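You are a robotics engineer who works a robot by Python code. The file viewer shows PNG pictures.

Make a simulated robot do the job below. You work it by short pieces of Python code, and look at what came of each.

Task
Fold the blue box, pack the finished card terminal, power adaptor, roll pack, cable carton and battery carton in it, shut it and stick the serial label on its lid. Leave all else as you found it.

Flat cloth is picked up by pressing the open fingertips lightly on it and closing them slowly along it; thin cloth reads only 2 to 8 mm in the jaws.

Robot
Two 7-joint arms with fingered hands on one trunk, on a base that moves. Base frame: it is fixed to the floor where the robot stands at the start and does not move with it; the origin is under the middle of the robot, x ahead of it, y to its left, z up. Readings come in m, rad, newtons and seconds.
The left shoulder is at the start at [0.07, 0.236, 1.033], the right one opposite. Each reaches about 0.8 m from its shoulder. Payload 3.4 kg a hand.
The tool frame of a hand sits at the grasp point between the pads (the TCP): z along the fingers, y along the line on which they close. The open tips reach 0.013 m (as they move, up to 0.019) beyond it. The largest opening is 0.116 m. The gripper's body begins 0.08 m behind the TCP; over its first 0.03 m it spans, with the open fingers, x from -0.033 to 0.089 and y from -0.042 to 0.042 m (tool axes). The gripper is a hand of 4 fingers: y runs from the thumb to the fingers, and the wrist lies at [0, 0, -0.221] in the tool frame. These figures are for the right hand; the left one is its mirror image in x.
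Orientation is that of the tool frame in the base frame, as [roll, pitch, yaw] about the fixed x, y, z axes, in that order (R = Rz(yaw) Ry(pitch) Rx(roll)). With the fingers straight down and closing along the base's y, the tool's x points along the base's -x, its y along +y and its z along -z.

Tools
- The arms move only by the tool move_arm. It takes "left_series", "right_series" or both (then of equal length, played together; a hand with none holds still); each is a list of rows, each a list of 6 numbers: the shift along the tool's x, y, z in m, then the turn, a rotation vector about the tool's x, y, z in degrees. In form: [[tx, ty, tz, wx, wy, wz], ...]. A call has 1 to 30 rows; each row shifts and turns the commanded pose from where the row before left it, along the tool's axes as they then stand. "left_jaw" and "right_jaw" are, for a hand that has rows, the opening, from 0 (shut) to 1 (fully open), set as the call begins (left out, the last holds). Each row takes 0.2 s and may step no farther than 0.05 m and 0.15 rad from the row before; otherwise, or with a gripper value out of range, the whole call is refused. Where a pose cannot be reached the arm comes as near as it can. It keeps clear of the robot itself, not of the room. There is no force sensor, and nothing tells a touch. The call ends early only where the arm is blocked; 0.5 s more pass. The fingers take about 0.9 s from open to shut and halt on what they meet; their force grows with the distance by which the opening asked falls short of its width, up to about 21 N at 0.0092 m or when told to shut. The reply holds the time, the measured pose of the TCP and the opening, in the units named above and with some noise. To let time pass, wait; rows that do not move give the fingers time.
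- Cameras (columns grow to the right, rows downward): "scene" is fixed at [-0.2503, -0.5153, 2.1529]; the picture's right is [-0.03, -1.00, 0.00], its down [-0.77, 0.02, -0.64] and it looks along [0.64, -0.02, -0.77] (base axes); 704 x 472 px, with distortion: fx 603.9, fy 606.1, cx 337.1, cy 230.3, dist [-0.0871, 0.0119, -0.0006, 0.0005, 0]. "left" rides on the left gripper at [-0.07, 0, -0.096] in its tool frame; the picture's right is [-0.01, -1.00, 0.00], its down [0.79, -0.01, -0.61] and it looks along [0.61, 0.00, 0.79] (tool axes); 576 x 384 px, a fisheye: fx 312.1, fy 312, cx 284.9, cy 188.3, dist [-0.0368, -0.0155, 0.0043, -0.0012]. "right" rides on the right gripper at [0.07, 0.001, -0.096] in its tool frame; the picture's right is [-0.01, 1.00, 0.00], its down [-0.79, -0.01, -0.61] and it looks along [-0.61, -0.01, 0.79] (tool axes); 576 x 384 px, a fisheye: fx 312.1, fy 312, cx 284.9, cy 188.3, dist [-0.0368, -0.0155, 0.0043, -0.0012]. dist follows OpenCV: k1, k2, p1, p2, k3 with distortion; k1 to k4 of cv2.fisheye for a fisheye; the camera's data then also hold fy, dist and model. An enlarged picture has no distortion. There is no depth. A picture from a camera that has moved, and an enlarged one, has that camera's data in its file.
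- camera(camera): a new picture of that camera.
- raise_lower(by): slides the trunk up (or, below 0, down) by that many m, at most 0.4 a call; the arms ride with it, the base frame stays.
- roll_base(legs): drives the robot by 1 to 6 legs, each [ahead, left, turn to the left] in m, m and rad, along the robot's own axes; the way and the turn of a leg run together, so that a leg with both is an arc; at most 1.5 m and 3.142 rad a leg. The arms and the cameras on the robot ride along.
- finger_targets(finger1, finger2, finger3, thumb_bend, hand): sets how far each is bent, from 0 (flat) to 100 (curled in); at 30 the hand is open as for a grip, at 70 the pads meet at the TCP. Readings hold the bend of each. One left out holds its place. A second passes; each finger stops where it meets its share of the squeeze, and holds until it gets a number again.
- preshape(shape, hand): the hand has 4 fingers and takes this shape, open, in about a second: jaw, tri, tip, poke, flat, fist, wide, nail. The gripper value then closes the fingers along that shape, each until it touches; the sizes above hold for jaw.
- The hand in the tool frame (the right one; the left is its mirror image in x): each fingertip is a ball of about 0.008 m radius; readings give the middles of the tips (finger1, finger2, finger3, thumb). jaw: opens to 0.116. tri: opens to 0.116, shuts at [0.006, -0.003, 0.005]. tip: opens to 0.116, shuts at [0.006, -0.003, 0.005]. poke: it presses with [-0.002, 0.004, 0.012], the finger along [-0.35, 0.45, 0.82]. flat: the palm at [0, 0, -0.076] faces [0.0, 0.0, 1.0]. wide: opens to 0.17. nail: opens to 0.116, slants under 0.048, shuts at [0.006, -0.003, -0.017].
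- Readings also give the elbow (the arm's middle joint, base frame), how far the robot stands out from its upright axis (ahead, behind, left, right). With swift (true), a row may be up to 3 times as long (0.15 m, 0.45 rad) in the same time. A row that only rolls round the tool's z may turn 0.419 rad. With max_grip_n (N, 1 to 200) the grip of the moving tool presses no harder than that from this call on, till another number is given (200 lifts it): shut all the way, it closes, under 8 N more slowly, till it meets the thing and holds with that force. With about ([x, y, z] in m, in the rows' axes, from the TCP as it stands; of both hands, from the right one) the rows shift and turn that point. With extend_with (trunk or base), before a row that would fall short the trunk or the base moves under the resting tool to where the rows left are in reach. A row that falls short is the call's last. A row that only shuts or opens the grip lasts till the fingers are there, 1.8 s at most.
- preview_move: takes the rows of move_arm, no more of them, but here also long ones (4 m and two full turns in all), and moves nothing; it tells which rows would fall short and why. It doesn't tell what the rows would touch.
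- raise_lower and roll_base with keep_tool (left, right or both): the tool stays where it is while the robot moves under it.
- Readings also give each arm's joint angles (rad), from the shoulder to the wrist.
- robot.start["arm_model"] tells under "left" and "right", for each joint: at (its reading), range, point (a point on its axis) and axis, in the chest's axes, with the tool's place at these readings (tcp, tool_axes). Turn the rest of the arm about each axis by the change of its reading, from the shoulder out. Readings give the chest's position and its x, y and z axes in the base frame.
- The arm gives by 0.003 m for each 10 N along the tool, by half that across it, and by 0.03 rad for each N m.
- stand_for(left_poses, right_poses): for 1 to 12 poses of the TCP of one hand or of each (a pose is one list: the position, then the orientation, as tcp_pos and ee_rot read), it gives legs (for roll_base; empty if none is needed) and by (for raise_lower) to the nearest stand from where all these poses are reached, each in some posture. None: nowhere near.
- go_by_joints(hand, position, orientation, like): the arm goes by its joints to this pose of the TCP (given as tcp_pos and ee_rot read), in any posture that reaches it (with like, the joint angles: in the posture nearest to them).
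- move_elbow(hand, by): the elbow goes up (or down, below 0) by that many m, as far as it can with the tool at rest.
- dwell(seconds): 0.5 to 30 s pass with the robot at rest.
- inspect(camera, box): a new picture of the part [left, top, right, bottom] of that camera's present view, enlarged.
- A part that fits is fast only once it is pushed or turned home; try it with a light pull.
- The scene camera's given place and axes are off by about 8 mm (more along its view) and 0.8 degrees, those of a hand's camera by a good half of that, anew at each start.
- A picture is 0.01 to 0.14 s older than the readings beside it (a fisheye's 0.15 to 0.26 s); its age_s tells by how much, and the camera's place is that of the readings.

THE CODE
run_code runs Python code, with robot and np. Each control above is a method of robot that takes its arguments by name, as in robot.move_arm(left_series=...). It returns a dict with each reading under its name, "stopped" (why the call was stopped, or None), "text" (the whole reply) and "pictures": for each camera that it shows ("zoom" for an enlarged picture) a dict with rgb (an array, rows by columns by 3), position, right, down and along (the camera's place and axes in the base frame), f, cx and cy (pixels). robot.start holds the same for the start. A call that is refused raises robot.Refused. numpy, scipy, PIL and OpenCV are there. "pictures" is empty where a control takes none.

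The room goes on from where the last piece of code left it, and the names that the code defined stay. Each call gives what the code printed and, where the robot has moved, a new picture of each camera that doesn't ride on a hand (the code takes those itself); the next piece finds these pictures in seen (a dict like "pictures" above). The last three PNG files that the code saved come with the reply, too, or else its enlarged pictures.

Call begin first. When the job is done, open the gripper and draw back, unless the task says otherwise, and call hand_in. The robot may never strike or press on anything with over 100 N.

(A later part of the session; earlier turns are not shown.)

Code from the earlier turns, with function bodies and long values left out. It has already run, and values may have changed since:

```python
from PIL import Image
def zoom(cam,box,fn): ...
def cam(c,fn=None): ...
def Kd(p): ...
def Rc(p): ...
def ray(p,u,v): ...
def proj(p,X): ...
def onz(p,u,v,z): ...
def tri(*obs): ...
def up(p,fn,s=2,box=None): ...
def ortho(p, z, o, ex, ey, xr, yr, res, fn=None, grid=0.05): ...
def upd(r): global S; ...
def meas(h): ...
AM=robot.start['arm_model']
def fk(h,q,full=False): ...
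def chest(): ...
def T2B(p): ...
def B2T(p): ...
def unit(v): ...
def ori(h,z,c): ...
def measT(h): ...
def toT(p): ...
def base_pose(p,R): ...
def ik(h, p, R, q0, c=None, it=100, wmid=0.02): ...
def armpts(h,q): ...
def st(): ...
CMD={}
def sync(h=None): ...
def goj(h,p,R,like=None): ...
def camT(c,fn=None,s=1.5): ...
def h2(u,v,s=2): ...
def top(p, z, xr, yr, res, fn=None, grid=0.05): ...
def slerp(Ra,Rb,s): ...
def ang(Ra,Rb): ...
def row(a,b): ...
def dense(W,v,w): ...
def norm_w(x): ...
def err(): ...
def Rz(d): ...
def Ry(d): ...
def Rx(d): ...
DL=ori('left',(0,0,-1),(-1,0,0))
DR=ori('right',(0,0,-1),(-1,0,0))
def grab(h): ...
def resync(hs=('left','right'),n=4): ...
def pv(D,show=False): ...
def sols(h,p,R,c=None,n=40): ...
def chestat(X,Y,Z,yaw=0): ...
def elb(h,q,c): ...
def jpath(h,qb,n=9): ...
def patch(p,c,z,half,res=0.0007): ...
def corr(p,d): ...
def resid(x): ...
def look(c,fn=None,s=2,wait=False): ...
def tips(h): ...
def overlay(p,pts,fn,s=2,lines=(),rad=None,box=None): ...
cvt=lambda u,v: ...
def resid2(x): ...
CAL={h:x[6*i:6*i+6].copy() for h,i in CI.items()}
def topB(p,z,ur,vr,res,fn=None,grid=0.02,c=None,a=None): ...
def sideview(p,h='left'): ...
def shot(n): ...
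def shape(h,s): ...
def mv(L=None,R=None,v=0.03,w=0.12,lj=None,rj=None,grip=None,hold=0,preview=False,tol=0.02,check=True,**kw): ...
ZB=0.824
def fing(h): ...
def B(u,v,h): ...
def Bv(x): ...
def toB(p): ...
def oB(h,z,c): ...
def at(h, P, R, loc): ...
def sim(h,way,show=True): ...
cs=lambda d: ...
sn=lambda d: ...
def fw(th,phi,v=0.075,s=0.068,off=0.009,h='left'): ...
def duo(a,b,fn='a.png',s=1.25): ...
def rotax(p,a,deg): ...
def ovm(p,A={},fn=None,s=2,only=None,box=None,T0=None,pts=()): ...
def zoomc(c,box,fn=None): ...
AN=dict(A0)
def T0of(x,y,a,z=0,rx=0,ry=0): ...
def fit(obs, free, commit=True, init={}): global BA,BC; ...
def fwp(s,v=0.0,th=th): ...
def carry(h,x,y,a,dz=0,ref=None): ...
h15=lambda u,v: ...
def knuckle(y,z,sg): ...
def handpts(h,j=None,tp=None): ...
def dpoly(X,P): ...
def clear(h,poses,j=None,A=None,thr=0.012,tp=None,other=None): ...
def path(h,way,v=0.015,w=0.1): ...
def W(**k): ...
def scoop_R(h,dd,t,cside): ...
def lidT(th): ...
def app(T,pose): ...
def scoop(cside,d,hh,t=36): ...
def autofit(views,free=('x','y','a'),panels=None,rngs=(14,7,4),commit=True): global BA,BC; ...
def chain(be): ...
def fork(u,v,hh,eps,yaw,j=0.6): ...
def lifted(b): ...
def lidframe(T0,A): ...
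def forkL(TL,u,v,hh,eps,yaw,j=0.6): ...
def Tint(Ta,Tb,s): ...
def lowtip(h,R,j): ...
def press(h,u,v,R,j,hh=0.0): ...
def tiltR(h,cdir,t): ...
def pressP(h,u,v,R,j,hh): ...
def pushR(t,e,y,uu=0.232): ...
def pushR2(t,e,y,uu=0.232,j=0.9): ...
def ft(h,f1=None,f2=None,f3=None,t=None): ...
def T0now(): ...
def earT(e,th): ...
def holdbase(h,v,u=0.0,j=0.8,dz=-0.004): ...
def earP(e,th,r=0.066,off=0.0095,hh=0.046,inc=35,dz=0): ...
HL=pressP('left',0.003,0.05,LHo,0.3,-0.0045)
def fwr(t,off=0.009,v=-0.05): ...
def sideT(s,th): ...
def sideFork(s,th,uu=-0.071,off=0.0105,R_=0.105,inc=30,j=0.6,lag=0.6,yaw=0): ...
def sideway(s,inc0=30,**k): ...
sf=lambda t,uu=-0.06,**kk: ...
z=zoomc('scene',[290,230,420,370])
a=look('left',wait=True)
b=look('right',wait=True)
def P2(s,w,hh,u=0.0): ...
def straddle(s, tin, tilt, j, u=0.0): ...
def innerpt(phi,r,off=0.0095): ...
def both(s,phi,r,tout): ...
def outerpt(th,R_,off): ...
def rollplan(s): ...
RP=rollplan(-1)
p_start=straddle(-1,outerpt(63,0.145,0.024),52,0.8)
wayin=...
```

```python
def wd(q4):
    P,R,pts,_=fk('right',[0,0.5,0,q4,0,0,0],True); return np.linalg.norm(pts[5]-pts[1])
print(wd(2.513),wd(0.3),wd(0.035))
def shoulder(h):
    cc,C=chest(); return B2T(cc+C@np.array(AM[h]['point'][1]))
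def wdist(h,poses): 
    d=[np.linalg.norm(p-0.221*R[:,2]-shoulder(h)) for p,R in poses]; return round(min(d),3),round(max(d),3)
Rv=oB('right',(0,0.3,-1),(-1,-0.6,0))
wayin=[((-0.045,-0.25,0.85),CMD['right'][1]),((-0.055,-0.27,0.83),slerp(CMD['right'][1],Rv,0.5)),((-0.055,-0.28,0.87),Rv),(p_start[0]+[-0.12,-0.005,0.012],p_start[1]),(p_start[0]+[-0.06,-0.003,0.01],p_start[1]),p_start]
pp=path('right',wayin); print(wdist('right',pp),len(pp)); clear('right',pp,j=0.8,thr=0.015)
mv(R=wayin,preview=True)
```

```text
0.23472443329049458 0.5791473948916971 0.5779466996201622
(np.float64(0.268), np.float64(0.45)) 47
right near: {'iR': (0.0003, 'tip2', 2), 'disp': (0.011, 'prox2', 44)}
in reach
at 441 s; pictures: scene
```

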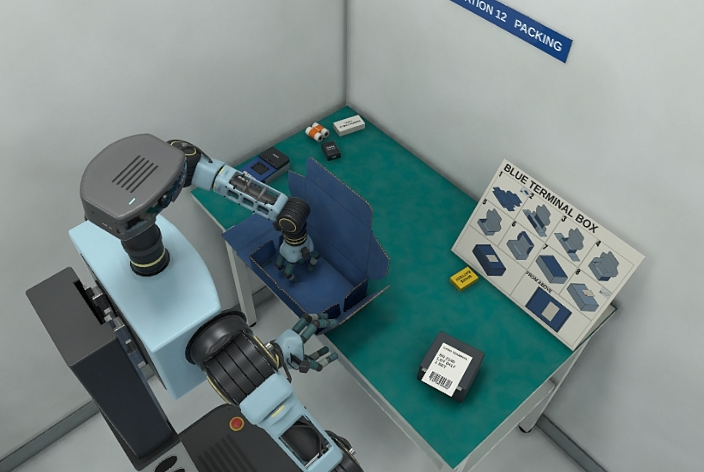

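```python
wayin=[(CMD['right'][0]+[-0.015,0,0],CMD['right'][1]),((-0.055,-0.25,0.85),CMD['right'][1])]+wayin[1:]
clear('right',path('right',wayin[:4]),j=0.6,thr=0.015)
mv(R=wayin[:4],v=0.02); mv(R=wayin[4:],rj=0.8,v=0.015); st()
b=look('right',wait=True); i0=ovm(b,AN,None,1)
mv(R=[p for p,j,A in RP[2:8]],v=0.008); err()
b=look('right',wait=True); i1=ovm(b,W(**RP[7][2]),None,1); Image.fromarray(np.hstack([i0,i1])).save('a.png')
z=zoomc('scene',[280,220,420,370]); _=ovm(z,W(**RP[7][2]),'b.png',1.25)
```

```text
right near: {'iR': (0.0142, 'tip3', 0)}
left p [0.0876 0.0741 0.8367] z [ 0.003 -0.    -1.   ] c [ 0.001  1.    -0.   ] gap 0.0346 jaw q [ 1.08  0.62 -1.6   1.64  1.13 -1.3  -2.05] elb [-0.07  0.32  1.15]
right p [ 0.0811 -0.2351  0.9007] z [-0.006  0.789 -0.615] c [-1.    -0.004  0.004] gap 0.0938 jaw q [ 0.48  1.01 -0.85  1.58  2.01 -1.08 -1.51] elb [-0.19 -0.51  1.13]
chest [-0.3507 -0.0533  1.2663] t 450.4
left err mm [1.4 0.  3.9] deg [ 0.11  0.09 -0.07]
right err mm [-0.7 -0.6 -1.1] deg [ 0.49 -0.23  0.14]
at 456 s; pictures: scene, a.png, b.png
```

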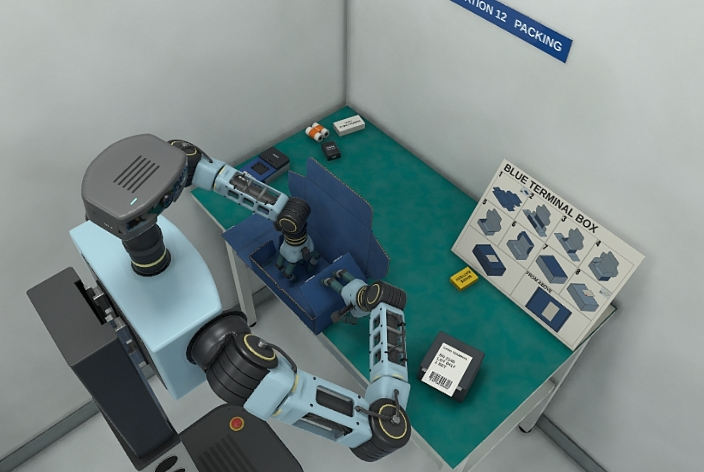

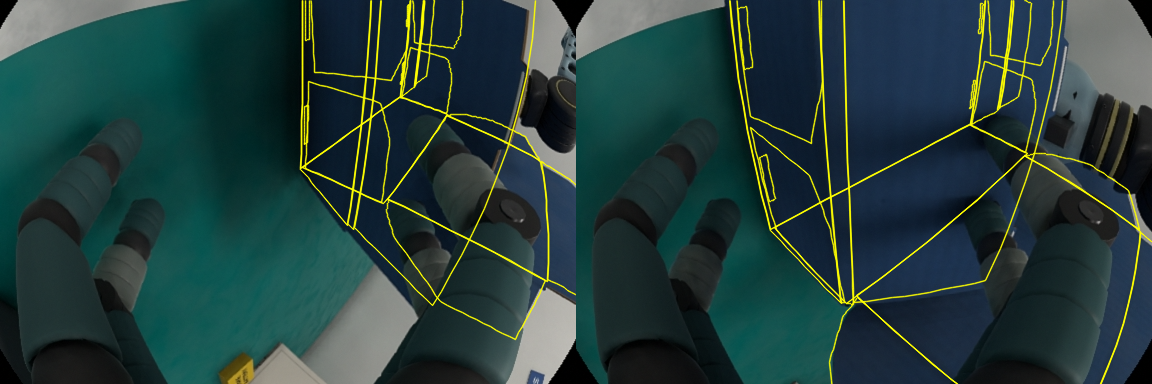

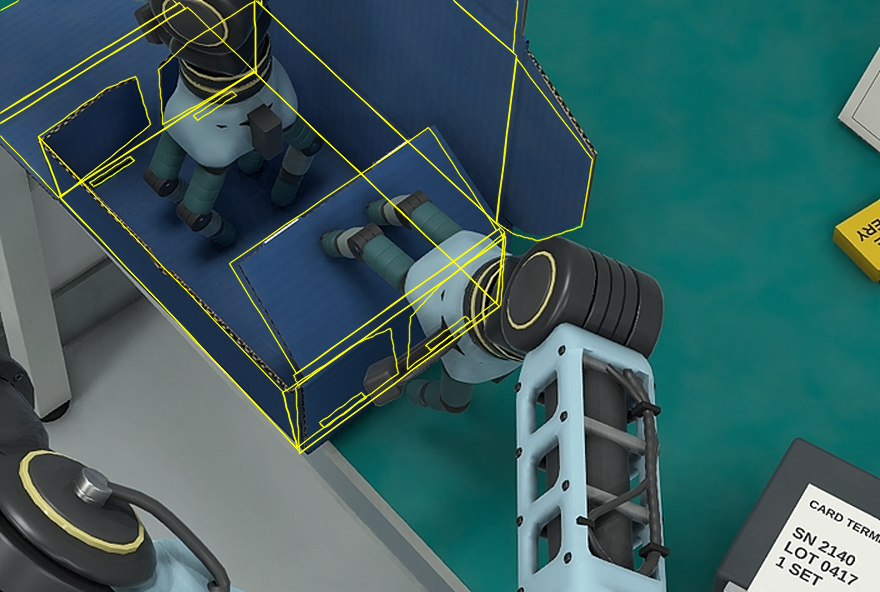

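```python
def runroll(h,P,i0,i1,dj=0.04):
    for i in range(i0,i1+1):
        (pa,ja,_),(pb,jb,_)=P[i-1],P[i]; n=max(1,int(abs(jb-ja)/dj))
        for k in range(1,n+1):
            s=k/n; pose=(pa[0]+(pb[0]-pa[0])*s,slerp(pa[1],pb[1],s)); j=ja+(jb-ja)*s
            if h=='right': mv(R=pose,rj=j,v=0.008,w=0.08)
            else: mv(L=pose,lj=j,v=0.008,w=0.08)
runroll('right',RP,8,10); fing('right'); err()
b=look('right',wait=True); i0=ovm(b,W(**RP[10][2]),None,1)
runroll('right',RP,11,12); fing('right'); err()
b=look('right',wait=True); i1=ovm(b,W(**RP[12][2]),None,1); Image.fromarray(np.hstack([i0,i1])).save('a.png')
z=zoomc('scene',[280,220,420,370]); _=ovm(z,W(**RP[12][2]),'b.png',1.25)
a=look('left','c.png',1.5)
```

```text
right tcp [ 0.0817 -0.0833  0.8985] gap 0.0638 bend [47.0, 47.0, 48.0, 48.0] tips [ 0.0424  0.0044  0.0416  0.0031 -0.0399  0.005  -0.0404  0.0049]
left err mm [ 0.2 -0.5  5.4] deg [-0.11 -0.15 -0.18]
right err mm [-1.3 -0.4  0.3] deg [ 0.27  0.11 -0.15]
right tcp [ 0.0824 -0.0853  0.8809] gap 0.0491 bend [54.0, 54.0, 53.0, 52.0] tips [ 0.0322  0.0055  0.0303  0.0035 -0.0316  0.0039 -0.0338  0.0042]
left err mm [ 1.8 -0.4  3.7] deg [-0.06 -0.03  0.05]
right err mm [-0.6  0.8  2.3] deg [ 0.1  -0.11 -0.2 ]
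at 465 s; pictures: scene, a.png, b.png, c.png
```

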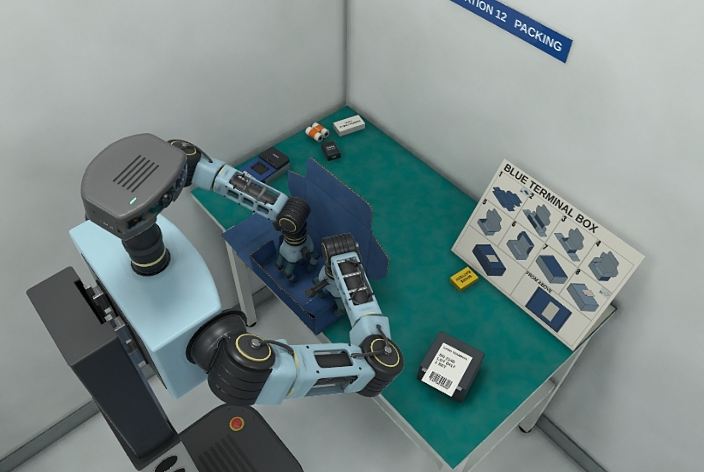

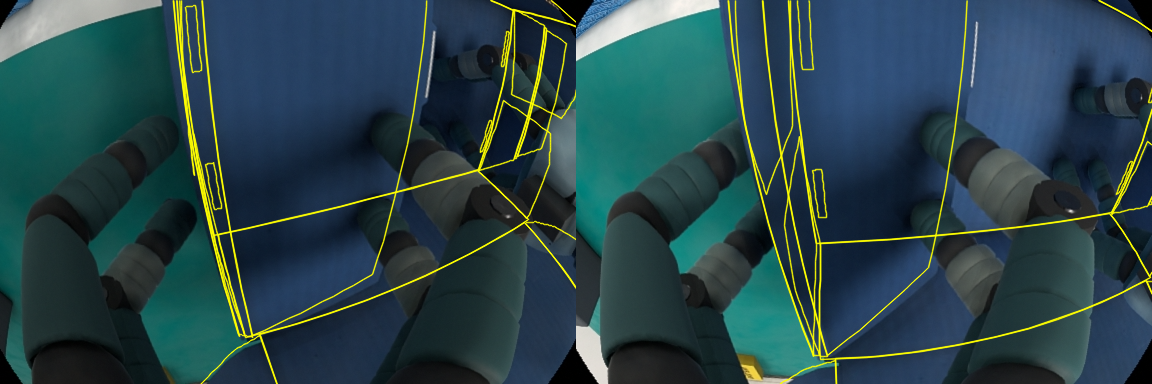

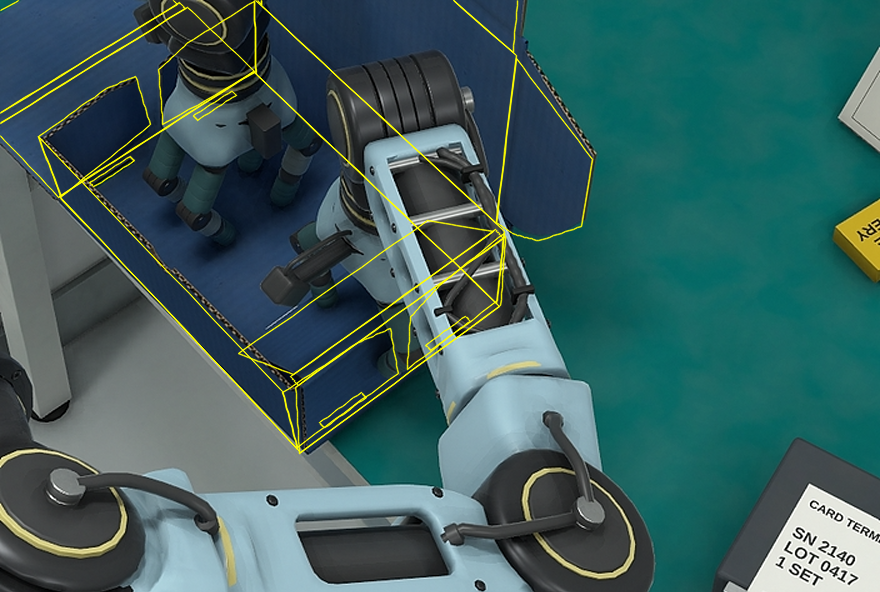

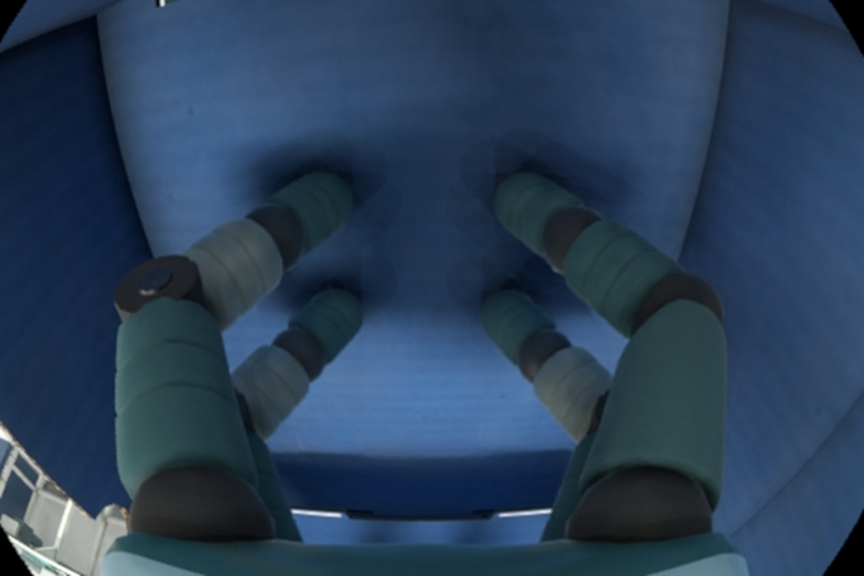

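```python
runroll('right',RP,13,15); fing('right'); err()
b=look('right',wait=True); i0=ovm(b,W(**RP[15][2]),None,1); zl0=zoomc('left',[190,300,390,384])
runroll('right',RP,16,16); fing('right'); mv(rj=0.0,hold=2); fing('right'); err()
b=look('right',wait=True); i1=b['rgb']; Image.fromarray(np.hstack([i0,i1])).save('a.png')
zl=zoomc('left',[190,300,390,384]); Image.fromarray(np.hstack([zl0['rgb'],zl['rgb']])).save('c.png')
```

```text
right tcp [ 0.0817 -0.0978  0.8628] gap 0.0287 bend [66.0, 65.0, 65.0, 60.0] tips [ 0.0153  0.0023  0.015   0.0009 -0.0167  0.0025 -0.0174  0.0023]
left err mm [ 0.8 -0.3  4.4] deg [-0.11 -0.32 -0.07]
right err mm [-1.4  2.7  0.3] deg [ 0.43  0.17 -0.2 ]
right tcp [ 0.0827 -0.0991  0.8631] gap 0.0276 bend [66.0, 65.0, 66.0, 61.0] tips [ 0.0159  0.0028  0.015   0.0009 -0.0156  0.0022 -0.0158  0.0018]
right tcp [ 0.0815 -0.0992  0.864 ] gap 0.0267 bend [67.0, 66.0, 67.0, 61.0] tips [ 0.0135  0.0019  0.0144  0.0022 -0.0134  0.002  -0.0157  0.0011]
left err mm [-0.4  0.6  5.7] deg [-0.23 -0.03 -0.01]
right err mm [-1.5  5.8  2.1] deg [ 0.07 -0.   -0.2 ]
at 474 s; pictures: scene, a.png, c.png
```

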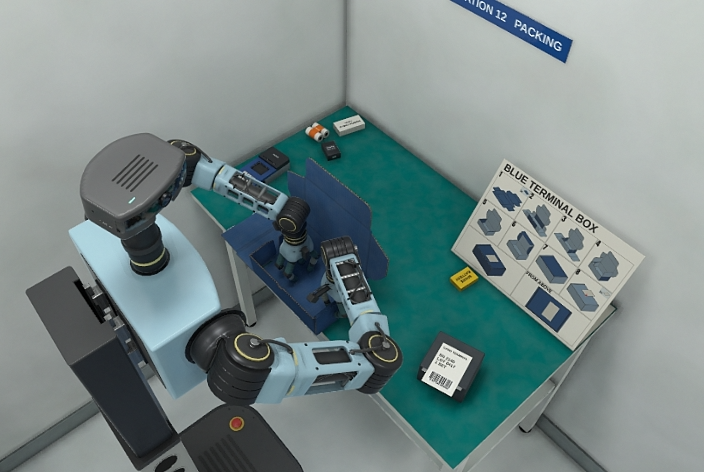

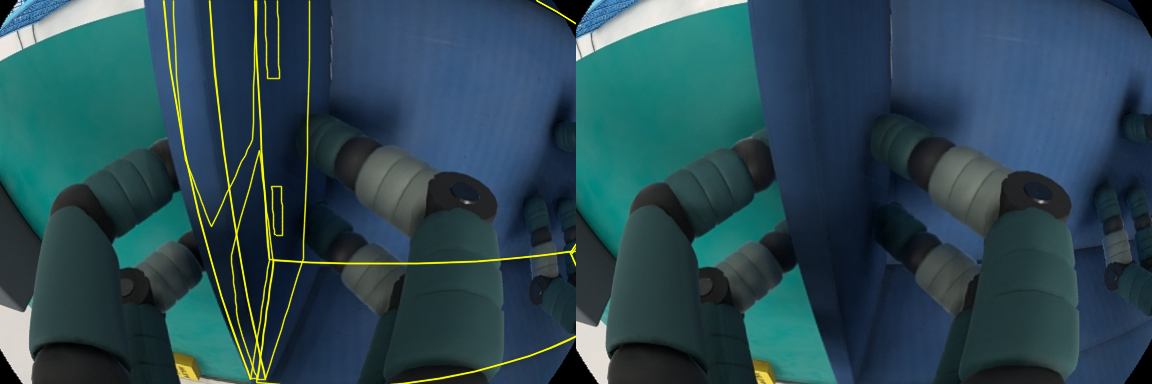

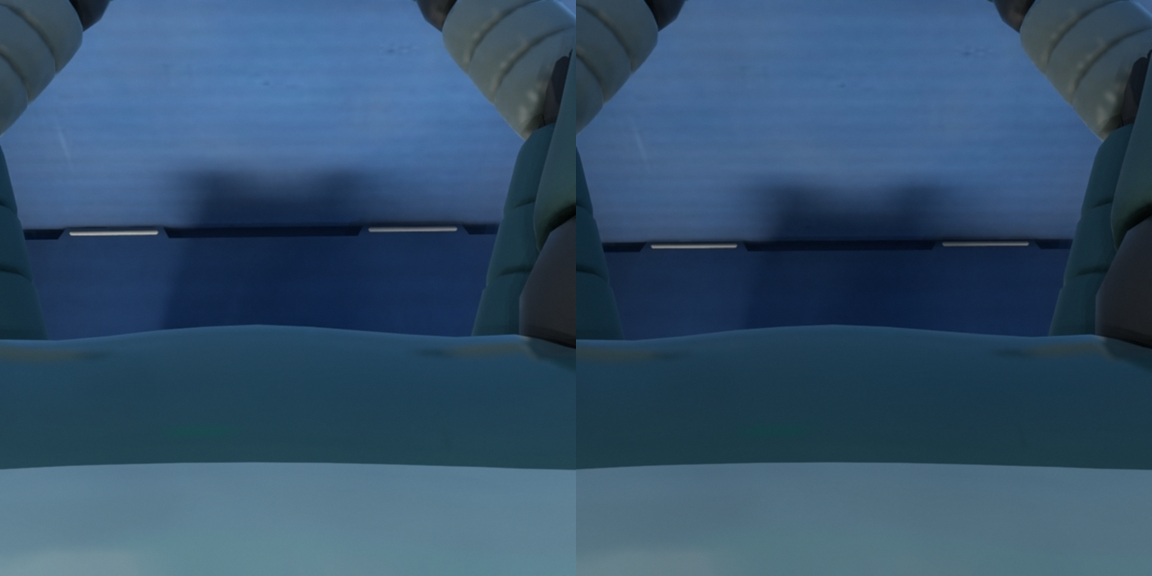

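```python
zl=toT(robot.inspect(camera='left',box=[190,300,390,384])['pictures']['zoom'])
def zcorr(zp,c):
    full=toT(cam(c)); fc=corr(full,CAL[c]); Rr=Rc(fc)@Rc(full).T; q=dict(zp); q['position']=np.array(zp['position'])+fc['position']-full['position']
    for k in('right','down','along'): q[k]=Rr@np.array(zp[k])
    return q
def zoomc(c,box,fn=None):
    p=toT(robot.inspect(camera=c,box=box)['pictures']['zoom']); p=corr(p,CAL[c]) if c=='scene' else zcorr(p,c)
    if fn: Image.fromarray(p['rgb']).save(fn)
    return p
zl=zcorr(zl,'left')
for uv in((78,246),(160,245),(368,243),(451,243)): print(toB(onz(zl,*uv,ZB+0.0015)))
print([toB(t).round(4) for t in tips('right')])
zr=zoomc('right',[150,0,370,200],'a.png'); zr2=zoomc('right',[200,200,380,384],'b.png')
z=zoomc('scene',[295,285,350,340],'c.png')
```

```text
[-0.0533 -0.1081  0.0015]
[-0.0277 -0.1074  0.0015]
[ 0.0372 -0.1059  0.0015]
[ 0.0631 -0.1059  0.0015]
[array([-0.0202, -0.1101,  0.0379]), array([ 0.0172, -0.1093,  0.0376]), array([ 0.0179, -0.1379,  0.0388]), array([-0.0209, -0.1393,  0.0389])]
at 475 s; pictures: a.png, b.png, c.png
```

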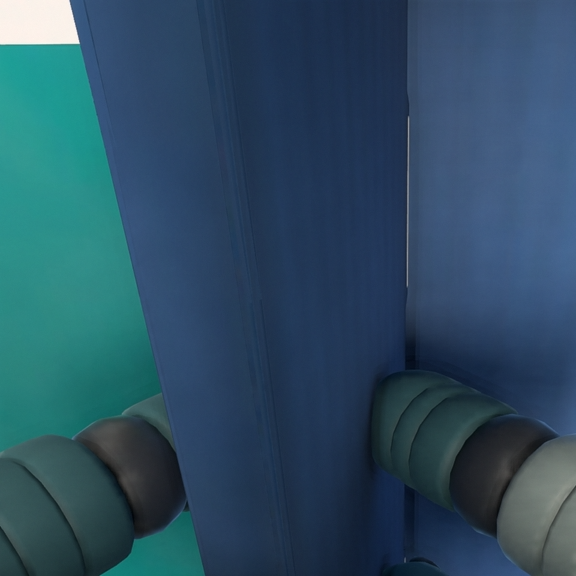

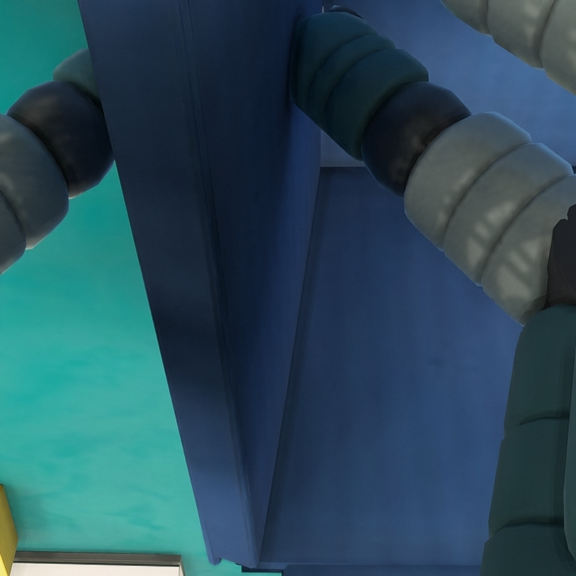

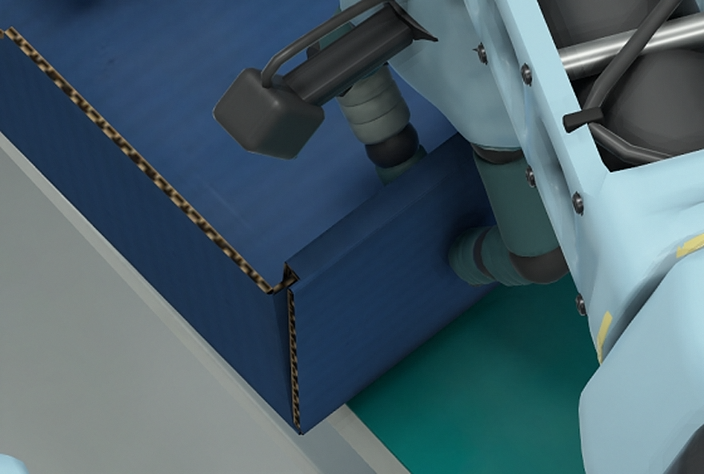

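```python
def sidepose(s,wc,hh,tilt=0,u=0.0):
    h='left' if s>0 else 'right'
    return at(h,P2(s,wc,hh,u),oB(h,(0,-s*sn(tilt),-cs(tilt)),(-1,0,0)),(0,0,0.005))
mv(R=sidepose(-1,0.0105,0.036),rj=0.24,v=0.004); fing('right')
mv(R=sidepose(-1,0.012,0.017,-4),v=0.003); fing('right'); err()
mv(R=sidepose(-1,0.008,0.0185,2),rj=0.12,v=0.002); fing('right'); err()
mv(R=sidepose(-1,0.005,0.020,6),rj=0.0,v=0.0015,hold=2); fing('right'); err()
print([toB(t).round(4) for t in tips('right')])
robot.dwell(seconds=0.5)
zl=zoomc('left',[190,300,390,384]); zr=zoomc('right',[150,0,370,200]); Image.fromarray(np.hstack([zl['rgb'],zr['rgb']])).save('c.png')
```

```text
right tcp [ 0.0812 -0.1     0.8634] gap 0.0281 bend [68.0, 67.0, 65.0, 61.0] tips [ 0.0125  0.0011  0.0144  0.0011 -0.0161  0.0025 -0.0167  0.0012]
right tcp [ 0.0827 -0.1004  0.8478] gap 0.0273 bend [67.0, 66.0, 66.0, 61.0] tips [ 0.0137  0.0014  0.0152  0.0008 -0.0157  0.0023 -0.0163  0.0018]
left err mm [ 1.  -0.8  3.7] deg [-0.06 -0.03 -0.24]
right err mm [-0.4 -3.9  2.8] deg [ 0.07 -0.11 -0.38]
right tcp [ 0.083  -0.102   0.8473] gap 0.0179 bend [71.0, 70.0, 69.0, 64.0] tips [ 0.008   0.0004  0.0082  0.0015 -0.0111  0.0015 -0.0122  0.0017]
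left err mm [ 1.2 -0.4  3.6] deg [0.17 0.09 0.05]
right err mm [ 0.  -1.   0.8] deg [-0.3   0.   -0.26]
right tcp [ 0.0827 -0.1019  0.8477] gap 0.0172 bend [70.0, 70.0, 70.0, 65.0] tips [ 0.0088  0.0017  0.0099  0.0018 -0.0098  0.0035 -0.0119  0.0022]
left err mm [ 1.3 -0.4  3.6] deg [-0.06  0.09 -0.01]
right err mm [-0.3  2.4 -0.3] deg [-0.18  0.06 -0.2 ]
[array([-0.0196, -0.1172,  0.0229]), array([ 0.0191, -0.1162,  0.0229]), array([ 0.0189, -0.1356,  0.0192]), array([-0.0197, -0.1377,  0.0203])]
at 481 s; pictures: scene, c.png
```

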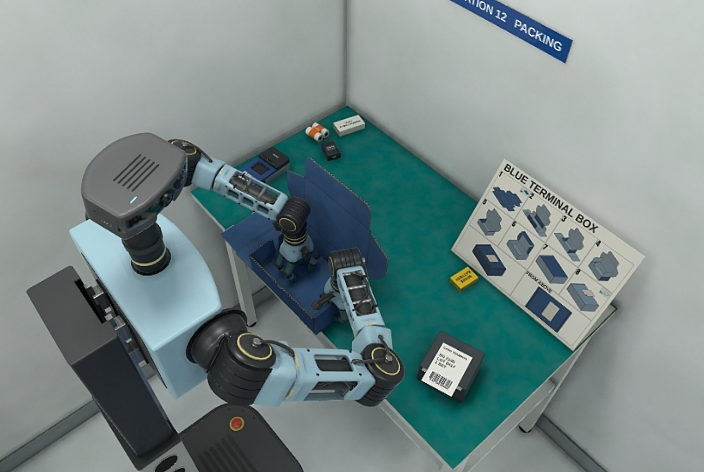

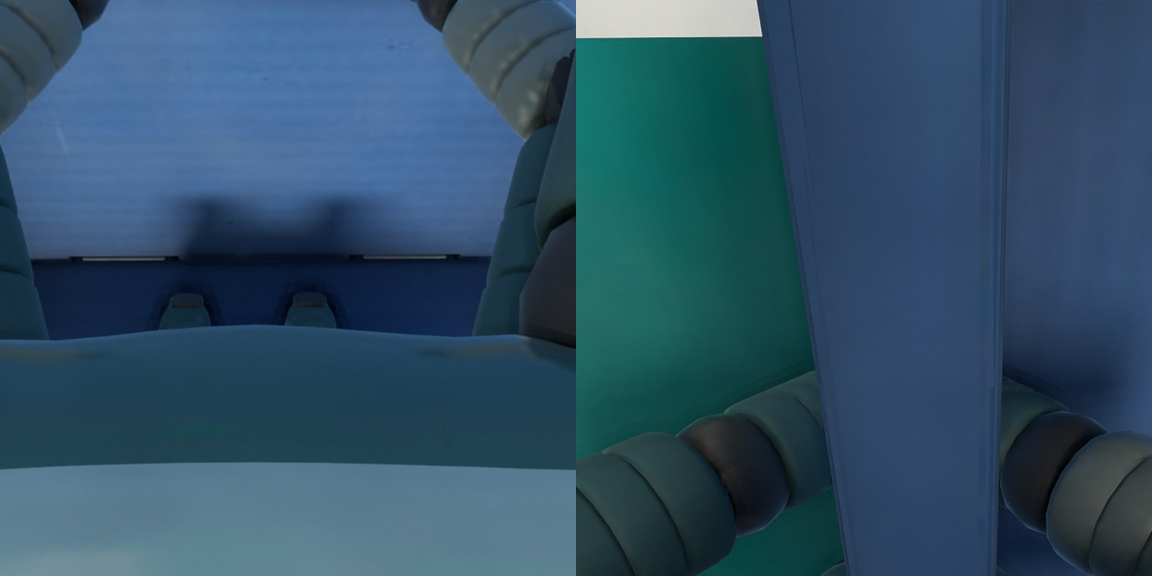

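```python
mv(R=sidepose(-1,0.0055,0.0155,-3),v=0.0015,w=0.04,hold=1); fing('right'); err()
robot.dwell(seconds=0.5); z1=zoomc('left',[220,320,360,384])
mv(rj=0.2,hold=1); mv(rj=0.35,hold=1); fing('right')
robot.dwell(seconds=1); z2=zoomc('left',[220,320,360,384]); Image.fromarray(np.hstack([z1['rgb'],z2['rgb']])).save('c.png')
b=look('right','a.png',1.5)
z=zoomc('scene',[280,230,400,350],'b.png')
```

```text
right tcp [ 0.0835 -0.1011  0.8461] gap 0.0172 bend [71.0, 70.0, 70.0, 65.0] tips [ 0.0079  0.0015  0.0088  0.0011 -0.0098  0.0035 -0.0119  0.0022]
left err mm [ 1.1 -0.4  3.6] deg [-0.06 -0.21  0.05]
right err mm [0.4 1.9 2.6] deg [ 0.16 -0.17 -0.26]
right tcp [ 0.0819 -0.1039  0.8422] gap 0.0408 bend [56.0, 56.0, 57.0, 56.0] tips [ 0.029   0.0039  0.029   0.0037 -0.0283  0.0034 -0.0279  0.0054]
at 487 s; pictures: scene, c.png, a.png, b.png
```

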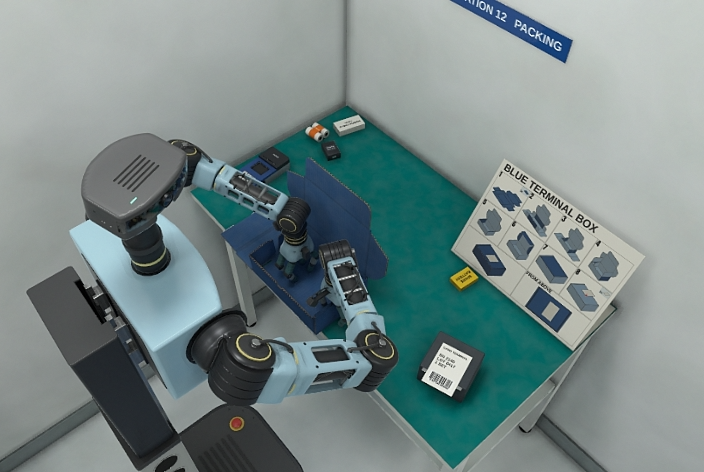

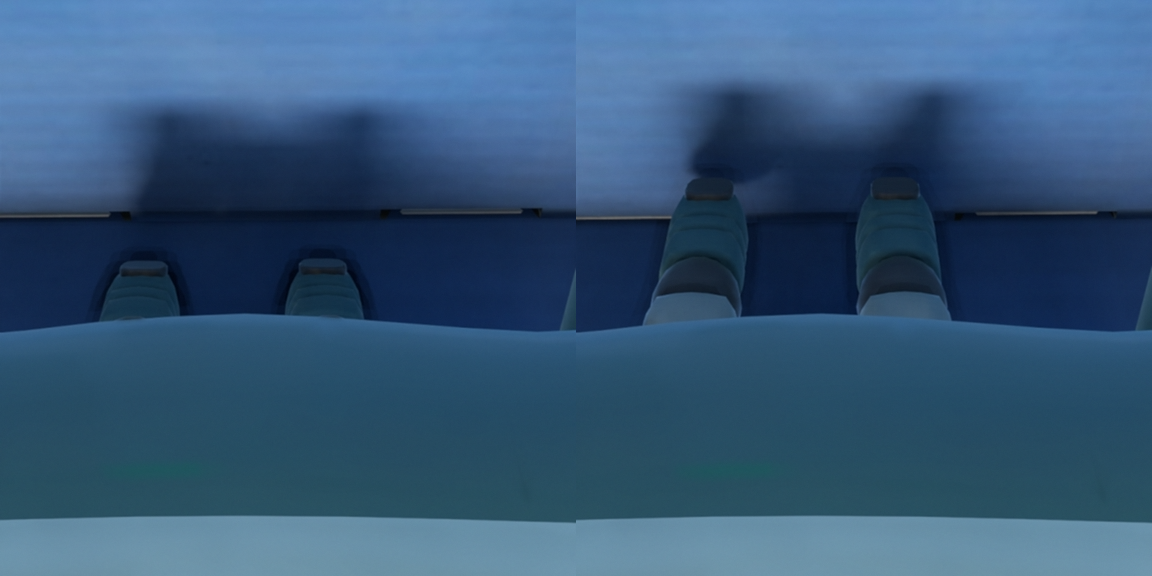

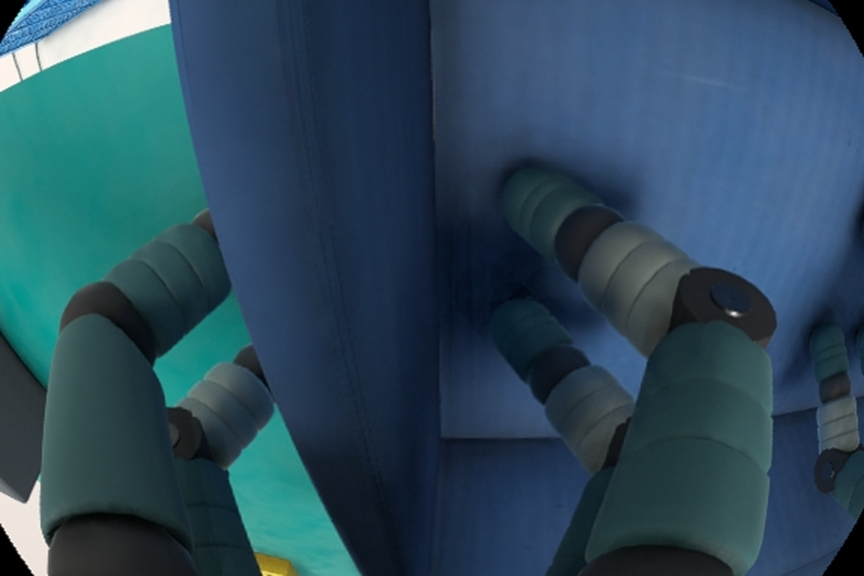

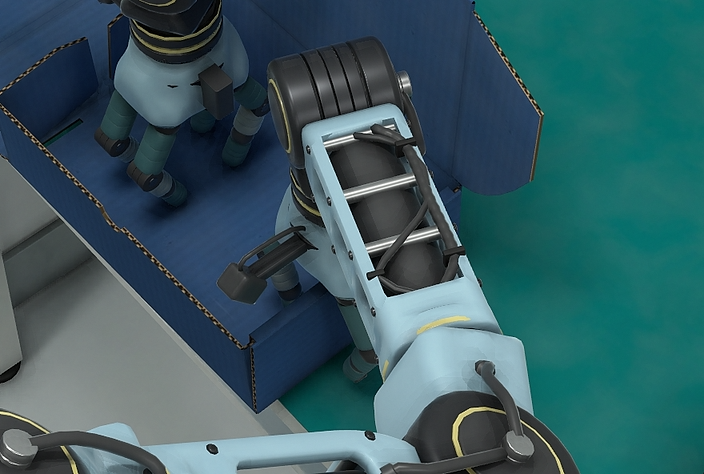

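```python
AN.update(sR=89,tR=91,iR=90,eFR=90,eBR=90)
mv(R=(CMD['right'][0]+[0,0,0.12],DR),L=(HL[0]+[0,0,0.13],HL[1]),v=0.02)
mv(L=((0.04,0.17,1.0),DL),R=((0.04,-0.1,1.0),DR),lj=0.6,rj=0.8)
a=look('left',wait=True); b=look('right'); autofit([a,b],panels=['sL','iL','sR','eBL']); Tflat=T0now()
i1=ovm(a,AN,None,1.25); i2=ovm(b,AN,None,1.25); Image.fromarray(np.hstack([i1,i2])).save('a.png')
RHo=oB('right',(0,0,-1),(0,-1,0)); HR=pressP('right',0.003,-0.05,RHo,0.3,-0.0045); clear('right',[HR],j=0.3,thr=0.025)
wayS=sideway(1,lag=0.55); way0=[((-0.03,0.24,0.93),DL),((-0.05,0.26,0.87),slerp(DL,wayS[0][1],0.5))]
pp=path('left',way0+wayS); print(wdist('left',pp)); sim('left',way0+wayS); mv(L=way0+wayS,preview=True); clear('left',path('left',way0+wayS[:3]),j=0.6)
```

```text
autofit {'x': 0.0865, 'y': 0.0276, 'a': 1.2636} n 45 med 0.21
right near: {'table': (-0.002, 'tip0', 0), 'base': (-0.0047, 'tip0', 0), 'Bk': (0.0231, 'knu2', 0), 'eFR': (0.0234, 'cam', 0), 'eBR': (0.0245, 'cam', 0), 'sR': (0.0141, 'cam', 0), 'tR': (0.0125, 'cam', 0), 'iR': (0.0125, 'cam', 0)}
(np.float64(0.239), np.float64(0.339))
left q [ 0.14  0.93 -1.42  2.26 -1.21 -1.54 -2.28] err 0.0 elb [-0.25  0.39  1.08] wrist [-0.2   0.1   0.99] maxY 0.461
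in reach
left near: {'iL': (0.0037, 'link1', 33), 'table': (0.0057, 'tip1', 33), 'tL': (0.012, 'link1', 33)}
at 493 s; pictures: scene, a.png
```

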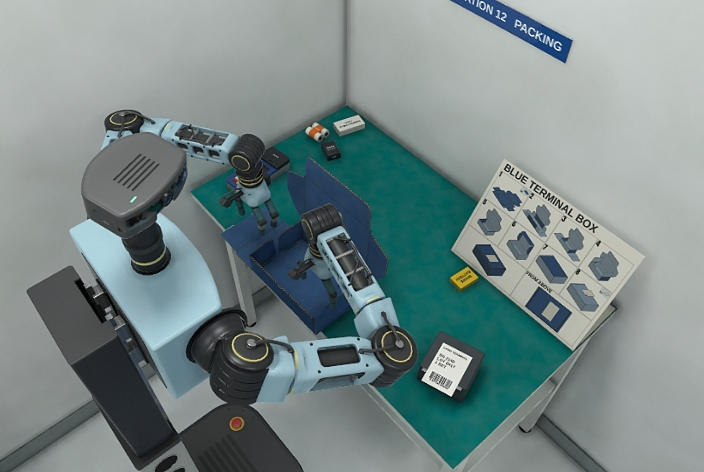

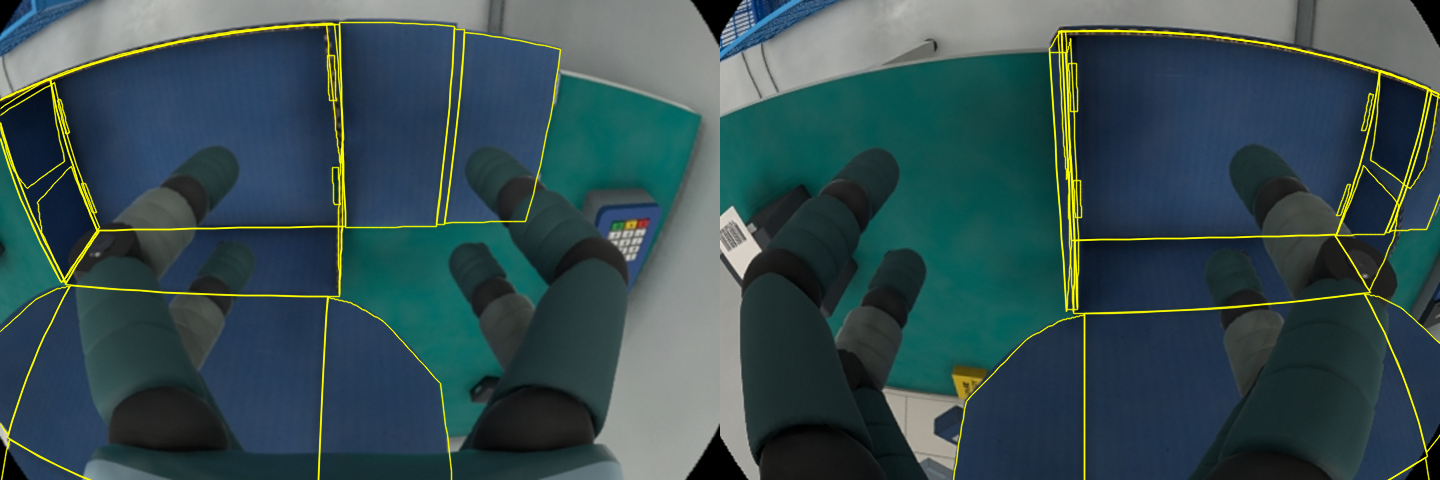

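```python
mv(R=[(B(-0.02,-0.05,0.17),RHo)],rj=0.3)
mv(R=[(HR[0]+[0,0,0.12],HR[1]),(HR[0]+[0,0,0.015],HR[1])]); mv(R=HR,v=0.005); err()
mv(L=way0+wayS[:2],v=0.02); st(); a=look('left',wait=True); i0=ovm(a,AN,None,1)
mv(L=wayS[2],v=0.005); mv(L=wayS[3:7],v=0.008); err()
a=look('left',wait=True); i1=ovm(a,W(sL=35),None,1); Image.fromarray(np.hstack([i0,i1])).save('a.png')
```

```text
left err mm [-0.3  0.4  3. ] deg [-0.15 -0.46  0.03]
right err mm [-2.1 -1.   4.4] deg [-0.06  0.03 -0.1 ]
left p [-0.0076  0.2817  0.8489] z [ 0.867  0.015 -0.498] c [-0.02   1.    -0.006] gap 0.0689 jaw q [ 0.51  1.42 -1.84  2.13 -0.98 -1.05 -0.84] elb [-0.26  0.45  1.21]
right p [ 0.0885 -0.023   0.8371] z [-0.003 -0.001 -1.   ] c [ 0.02  -1.     0.001] gap 0.0344 jaw q [ 1.07  0.1  -1.58  1.25  1.11 -1.36 -1.97] elb [-0.04 -0.29  1.14]
chest [-0.3522 -0.0501  1.2671] t 505.3
left err mm [-2.2 -0.2  2. ] deg [ 0.11  0.13 -0.06]
right err mm [-2.1  0.3  5.2] deg [ 0.17  0.21 -0.04]
at 511 s; pictures: scene, a.png
```

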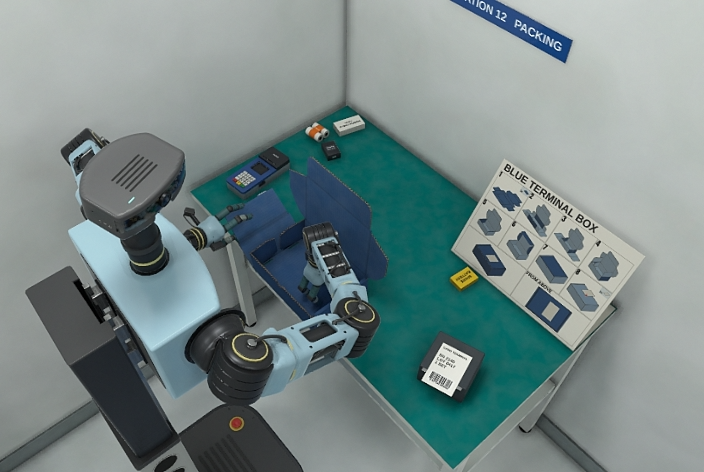

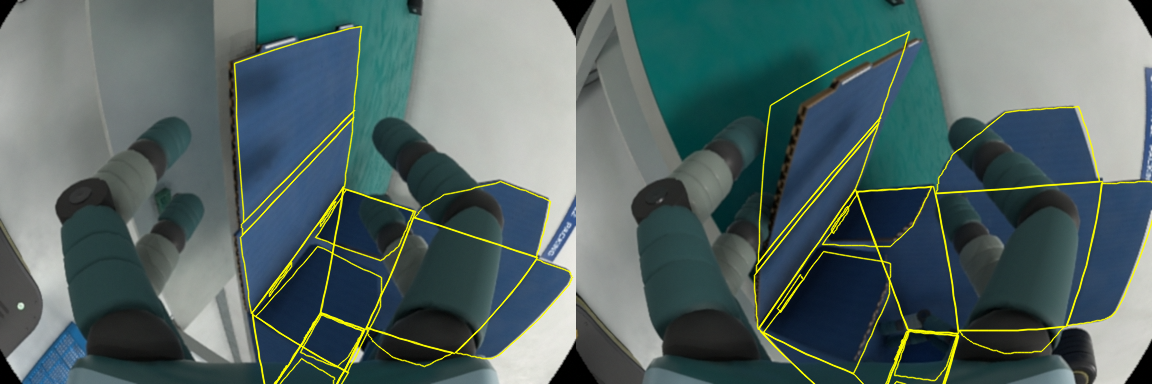

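```python
sf=lambda t,uu=-0.06,**kk:sideFork(1,t,uu=uu,inc=30-20*t/90,lag=0.55,**kk)
mv(L=[sf(t) for t in(45,55,65,75,85,91)],v=0.008); mv(L=[sf(95)],v=0.004); err()
a=look('left',wait=True); i0=ovm(a,W(sL=89,tL=6,iL=4),None,1)
mv(L=[sf(t) for t in(85,75,65,55,48)],v=0.012); mv(L=sf(48,uu=-0.125),v=0.015)
a=look('left',wait=True); i1=ovm(a,W(sL=60,tL=3,iL=1),None,1); Image.fromarray(np.hstack([i0,i1])).save('a.png')
AN.update(sL=60,tL=3,iL=1)
RP=rollplan(1)
p_start=straddle(1,outerpt(62,0.145,0.024),52,0.8)
Rv=oB('left',(0,-0.3,-1),(-1,0.6,0))
wayin=[((-0.058,0.30,0.85),CMD['left'][1]),((-0.058,0.31,0.83),slerp(CMD['left'][1],Rv,0.5)),((-0.058,0.31,0.87),Rv),(p_start[0]+[-0.125,0.003,0.012],p_start[1]),(p_start[0]+[-0.06,0.003,0.01],p_start[1]),p_start]
pp=path('left',wayin); print(wdist('left',pp),len(pp)); clear('left',pp,j=0.8,thr=0.02); sim('left',wayin)
mv(L=wayin+[p for p,j,A in RP[2:]],preview=True)
```

```text
left err mm [0.2 1.5 0.5] deg [ 0.11  0.21 -0.11]
right err mm [ 0.2 -1.2  3.7] deg [ 0.   -0.03 -0.04]
(np.float64(0.275), np.float64(0.506)) 47
left near: {'iL': (0.0094, 'tip3', 0)}
left q [ 0.59  1.17 -0.98  1.22  2.31 -1.3  -1.91] err 0.0 elb [-0.2   0.43  1.17] wrist [0.08 0.46 1.04] maxY 0.465
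in reach
at 522 s; pictures: scene, a.png
```

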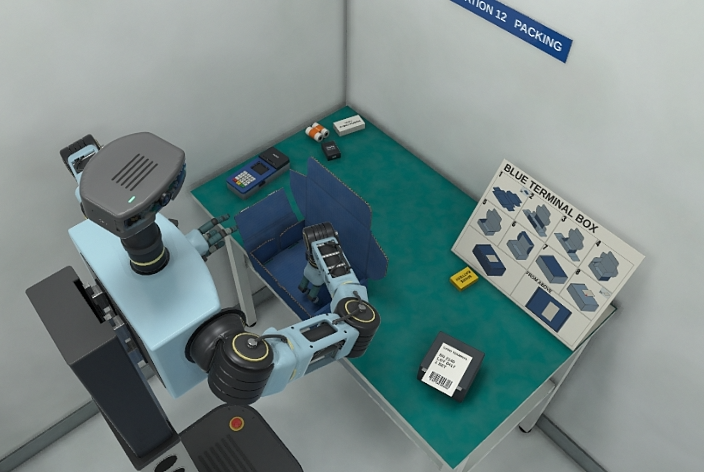

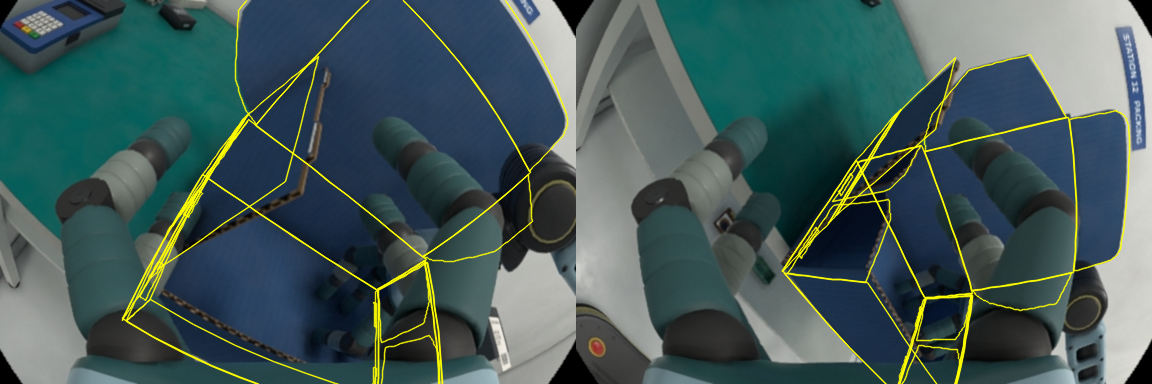

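```python
p_start=straddle(1,outerpt(62,0.145,0.022),47,0.8)
wayin=wayin[:3]+[(p_start[0]+[-0.125,0.0,0.008],p_start[1]),(p_start[0]+[-0.06,0.0,0.005],p_start[1]),p_start]
pp=path('left',wayin); clear('left',pp,j=0.8,thr=0.02); sim('left',wayin)
mv(L=wayin[:4],v=0.02); mv(L=wayin[4:],lj=0.8,v=0.015); st()
mv(L=[straddle(1,outerpt(70,0.142,0.0095),50,0.8)]+[p for p,j,A in RP[3:8]],v=0.008); err()
a=look('left',wait=True); i0=ovm(a,W(**RP[7][2]),None,1)
runroll('left',RP,8,12); fing('left'); err()
a=look('left',wait=True); i1=ovm(a,W(**RP[12][2]),None,1); Image.fromarray(np.hstack([i0,i1])).save('a.png')
```

```text
left near: {'iL': (0.0094, 'tip3', 0)}
left q [ 0.62  1.22 -1.    1.31  2.24 -1.25 -1.83] err 0.0 elb [-0.2   0.44  1.18] wrist [0.08 0.45 1.06] maxY 0.463
WARN left elbow [-0.2809  0.4593  1.2668]
WARN left elbow [-0.2778  0.4572  1.2646]
left p [0.0811 0.2877 0.9076] z [ 0.019 -0.735 -0.678] c [-1.    -0.025 -0.001] gap 0.0924 jaw q [ 0.96  1.27 -1.47  1.32  2.43 -1.17 -1.92] elb [-0.19  0.44  1.21]
right p [ 0.089  -0.0218  0.8367] z [ 0.003  0.001 -1.   ] c [ 0.02  -1.    -0.001] gap 0.0348 jaw q [ 1.08  0.1  -1.61  1.25  1.12 -1.34 -1.96] elb [-0.04 -0.29  1.14]
chest [-0.3508 -0.0493  1.2696] t 532.2
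left err mm [-0.9  1.   3.3] deg [-0.2  -0.12 -0.09]
right err mm [-1.8  0.6  4.1] deg [ 0.11  0.09 -0.04]
left tcp [0.0834 0.1368 0.8808] gap 0.0496 bend [54.0, 57.0, 53.0, 51.0] tips [ 0.0305  0.0037  0.0268  0.003  -0.0329  0.0039 -0.0342  0.0037]
left err mm [-0.7 -1.1  2.2] deg [-0.16 -0.    0.25]
right err mm [-1.1  0.7  3.7] deg [-0.17 -0.15  0.01]
at 545 s; pictures: scene, a.png
```

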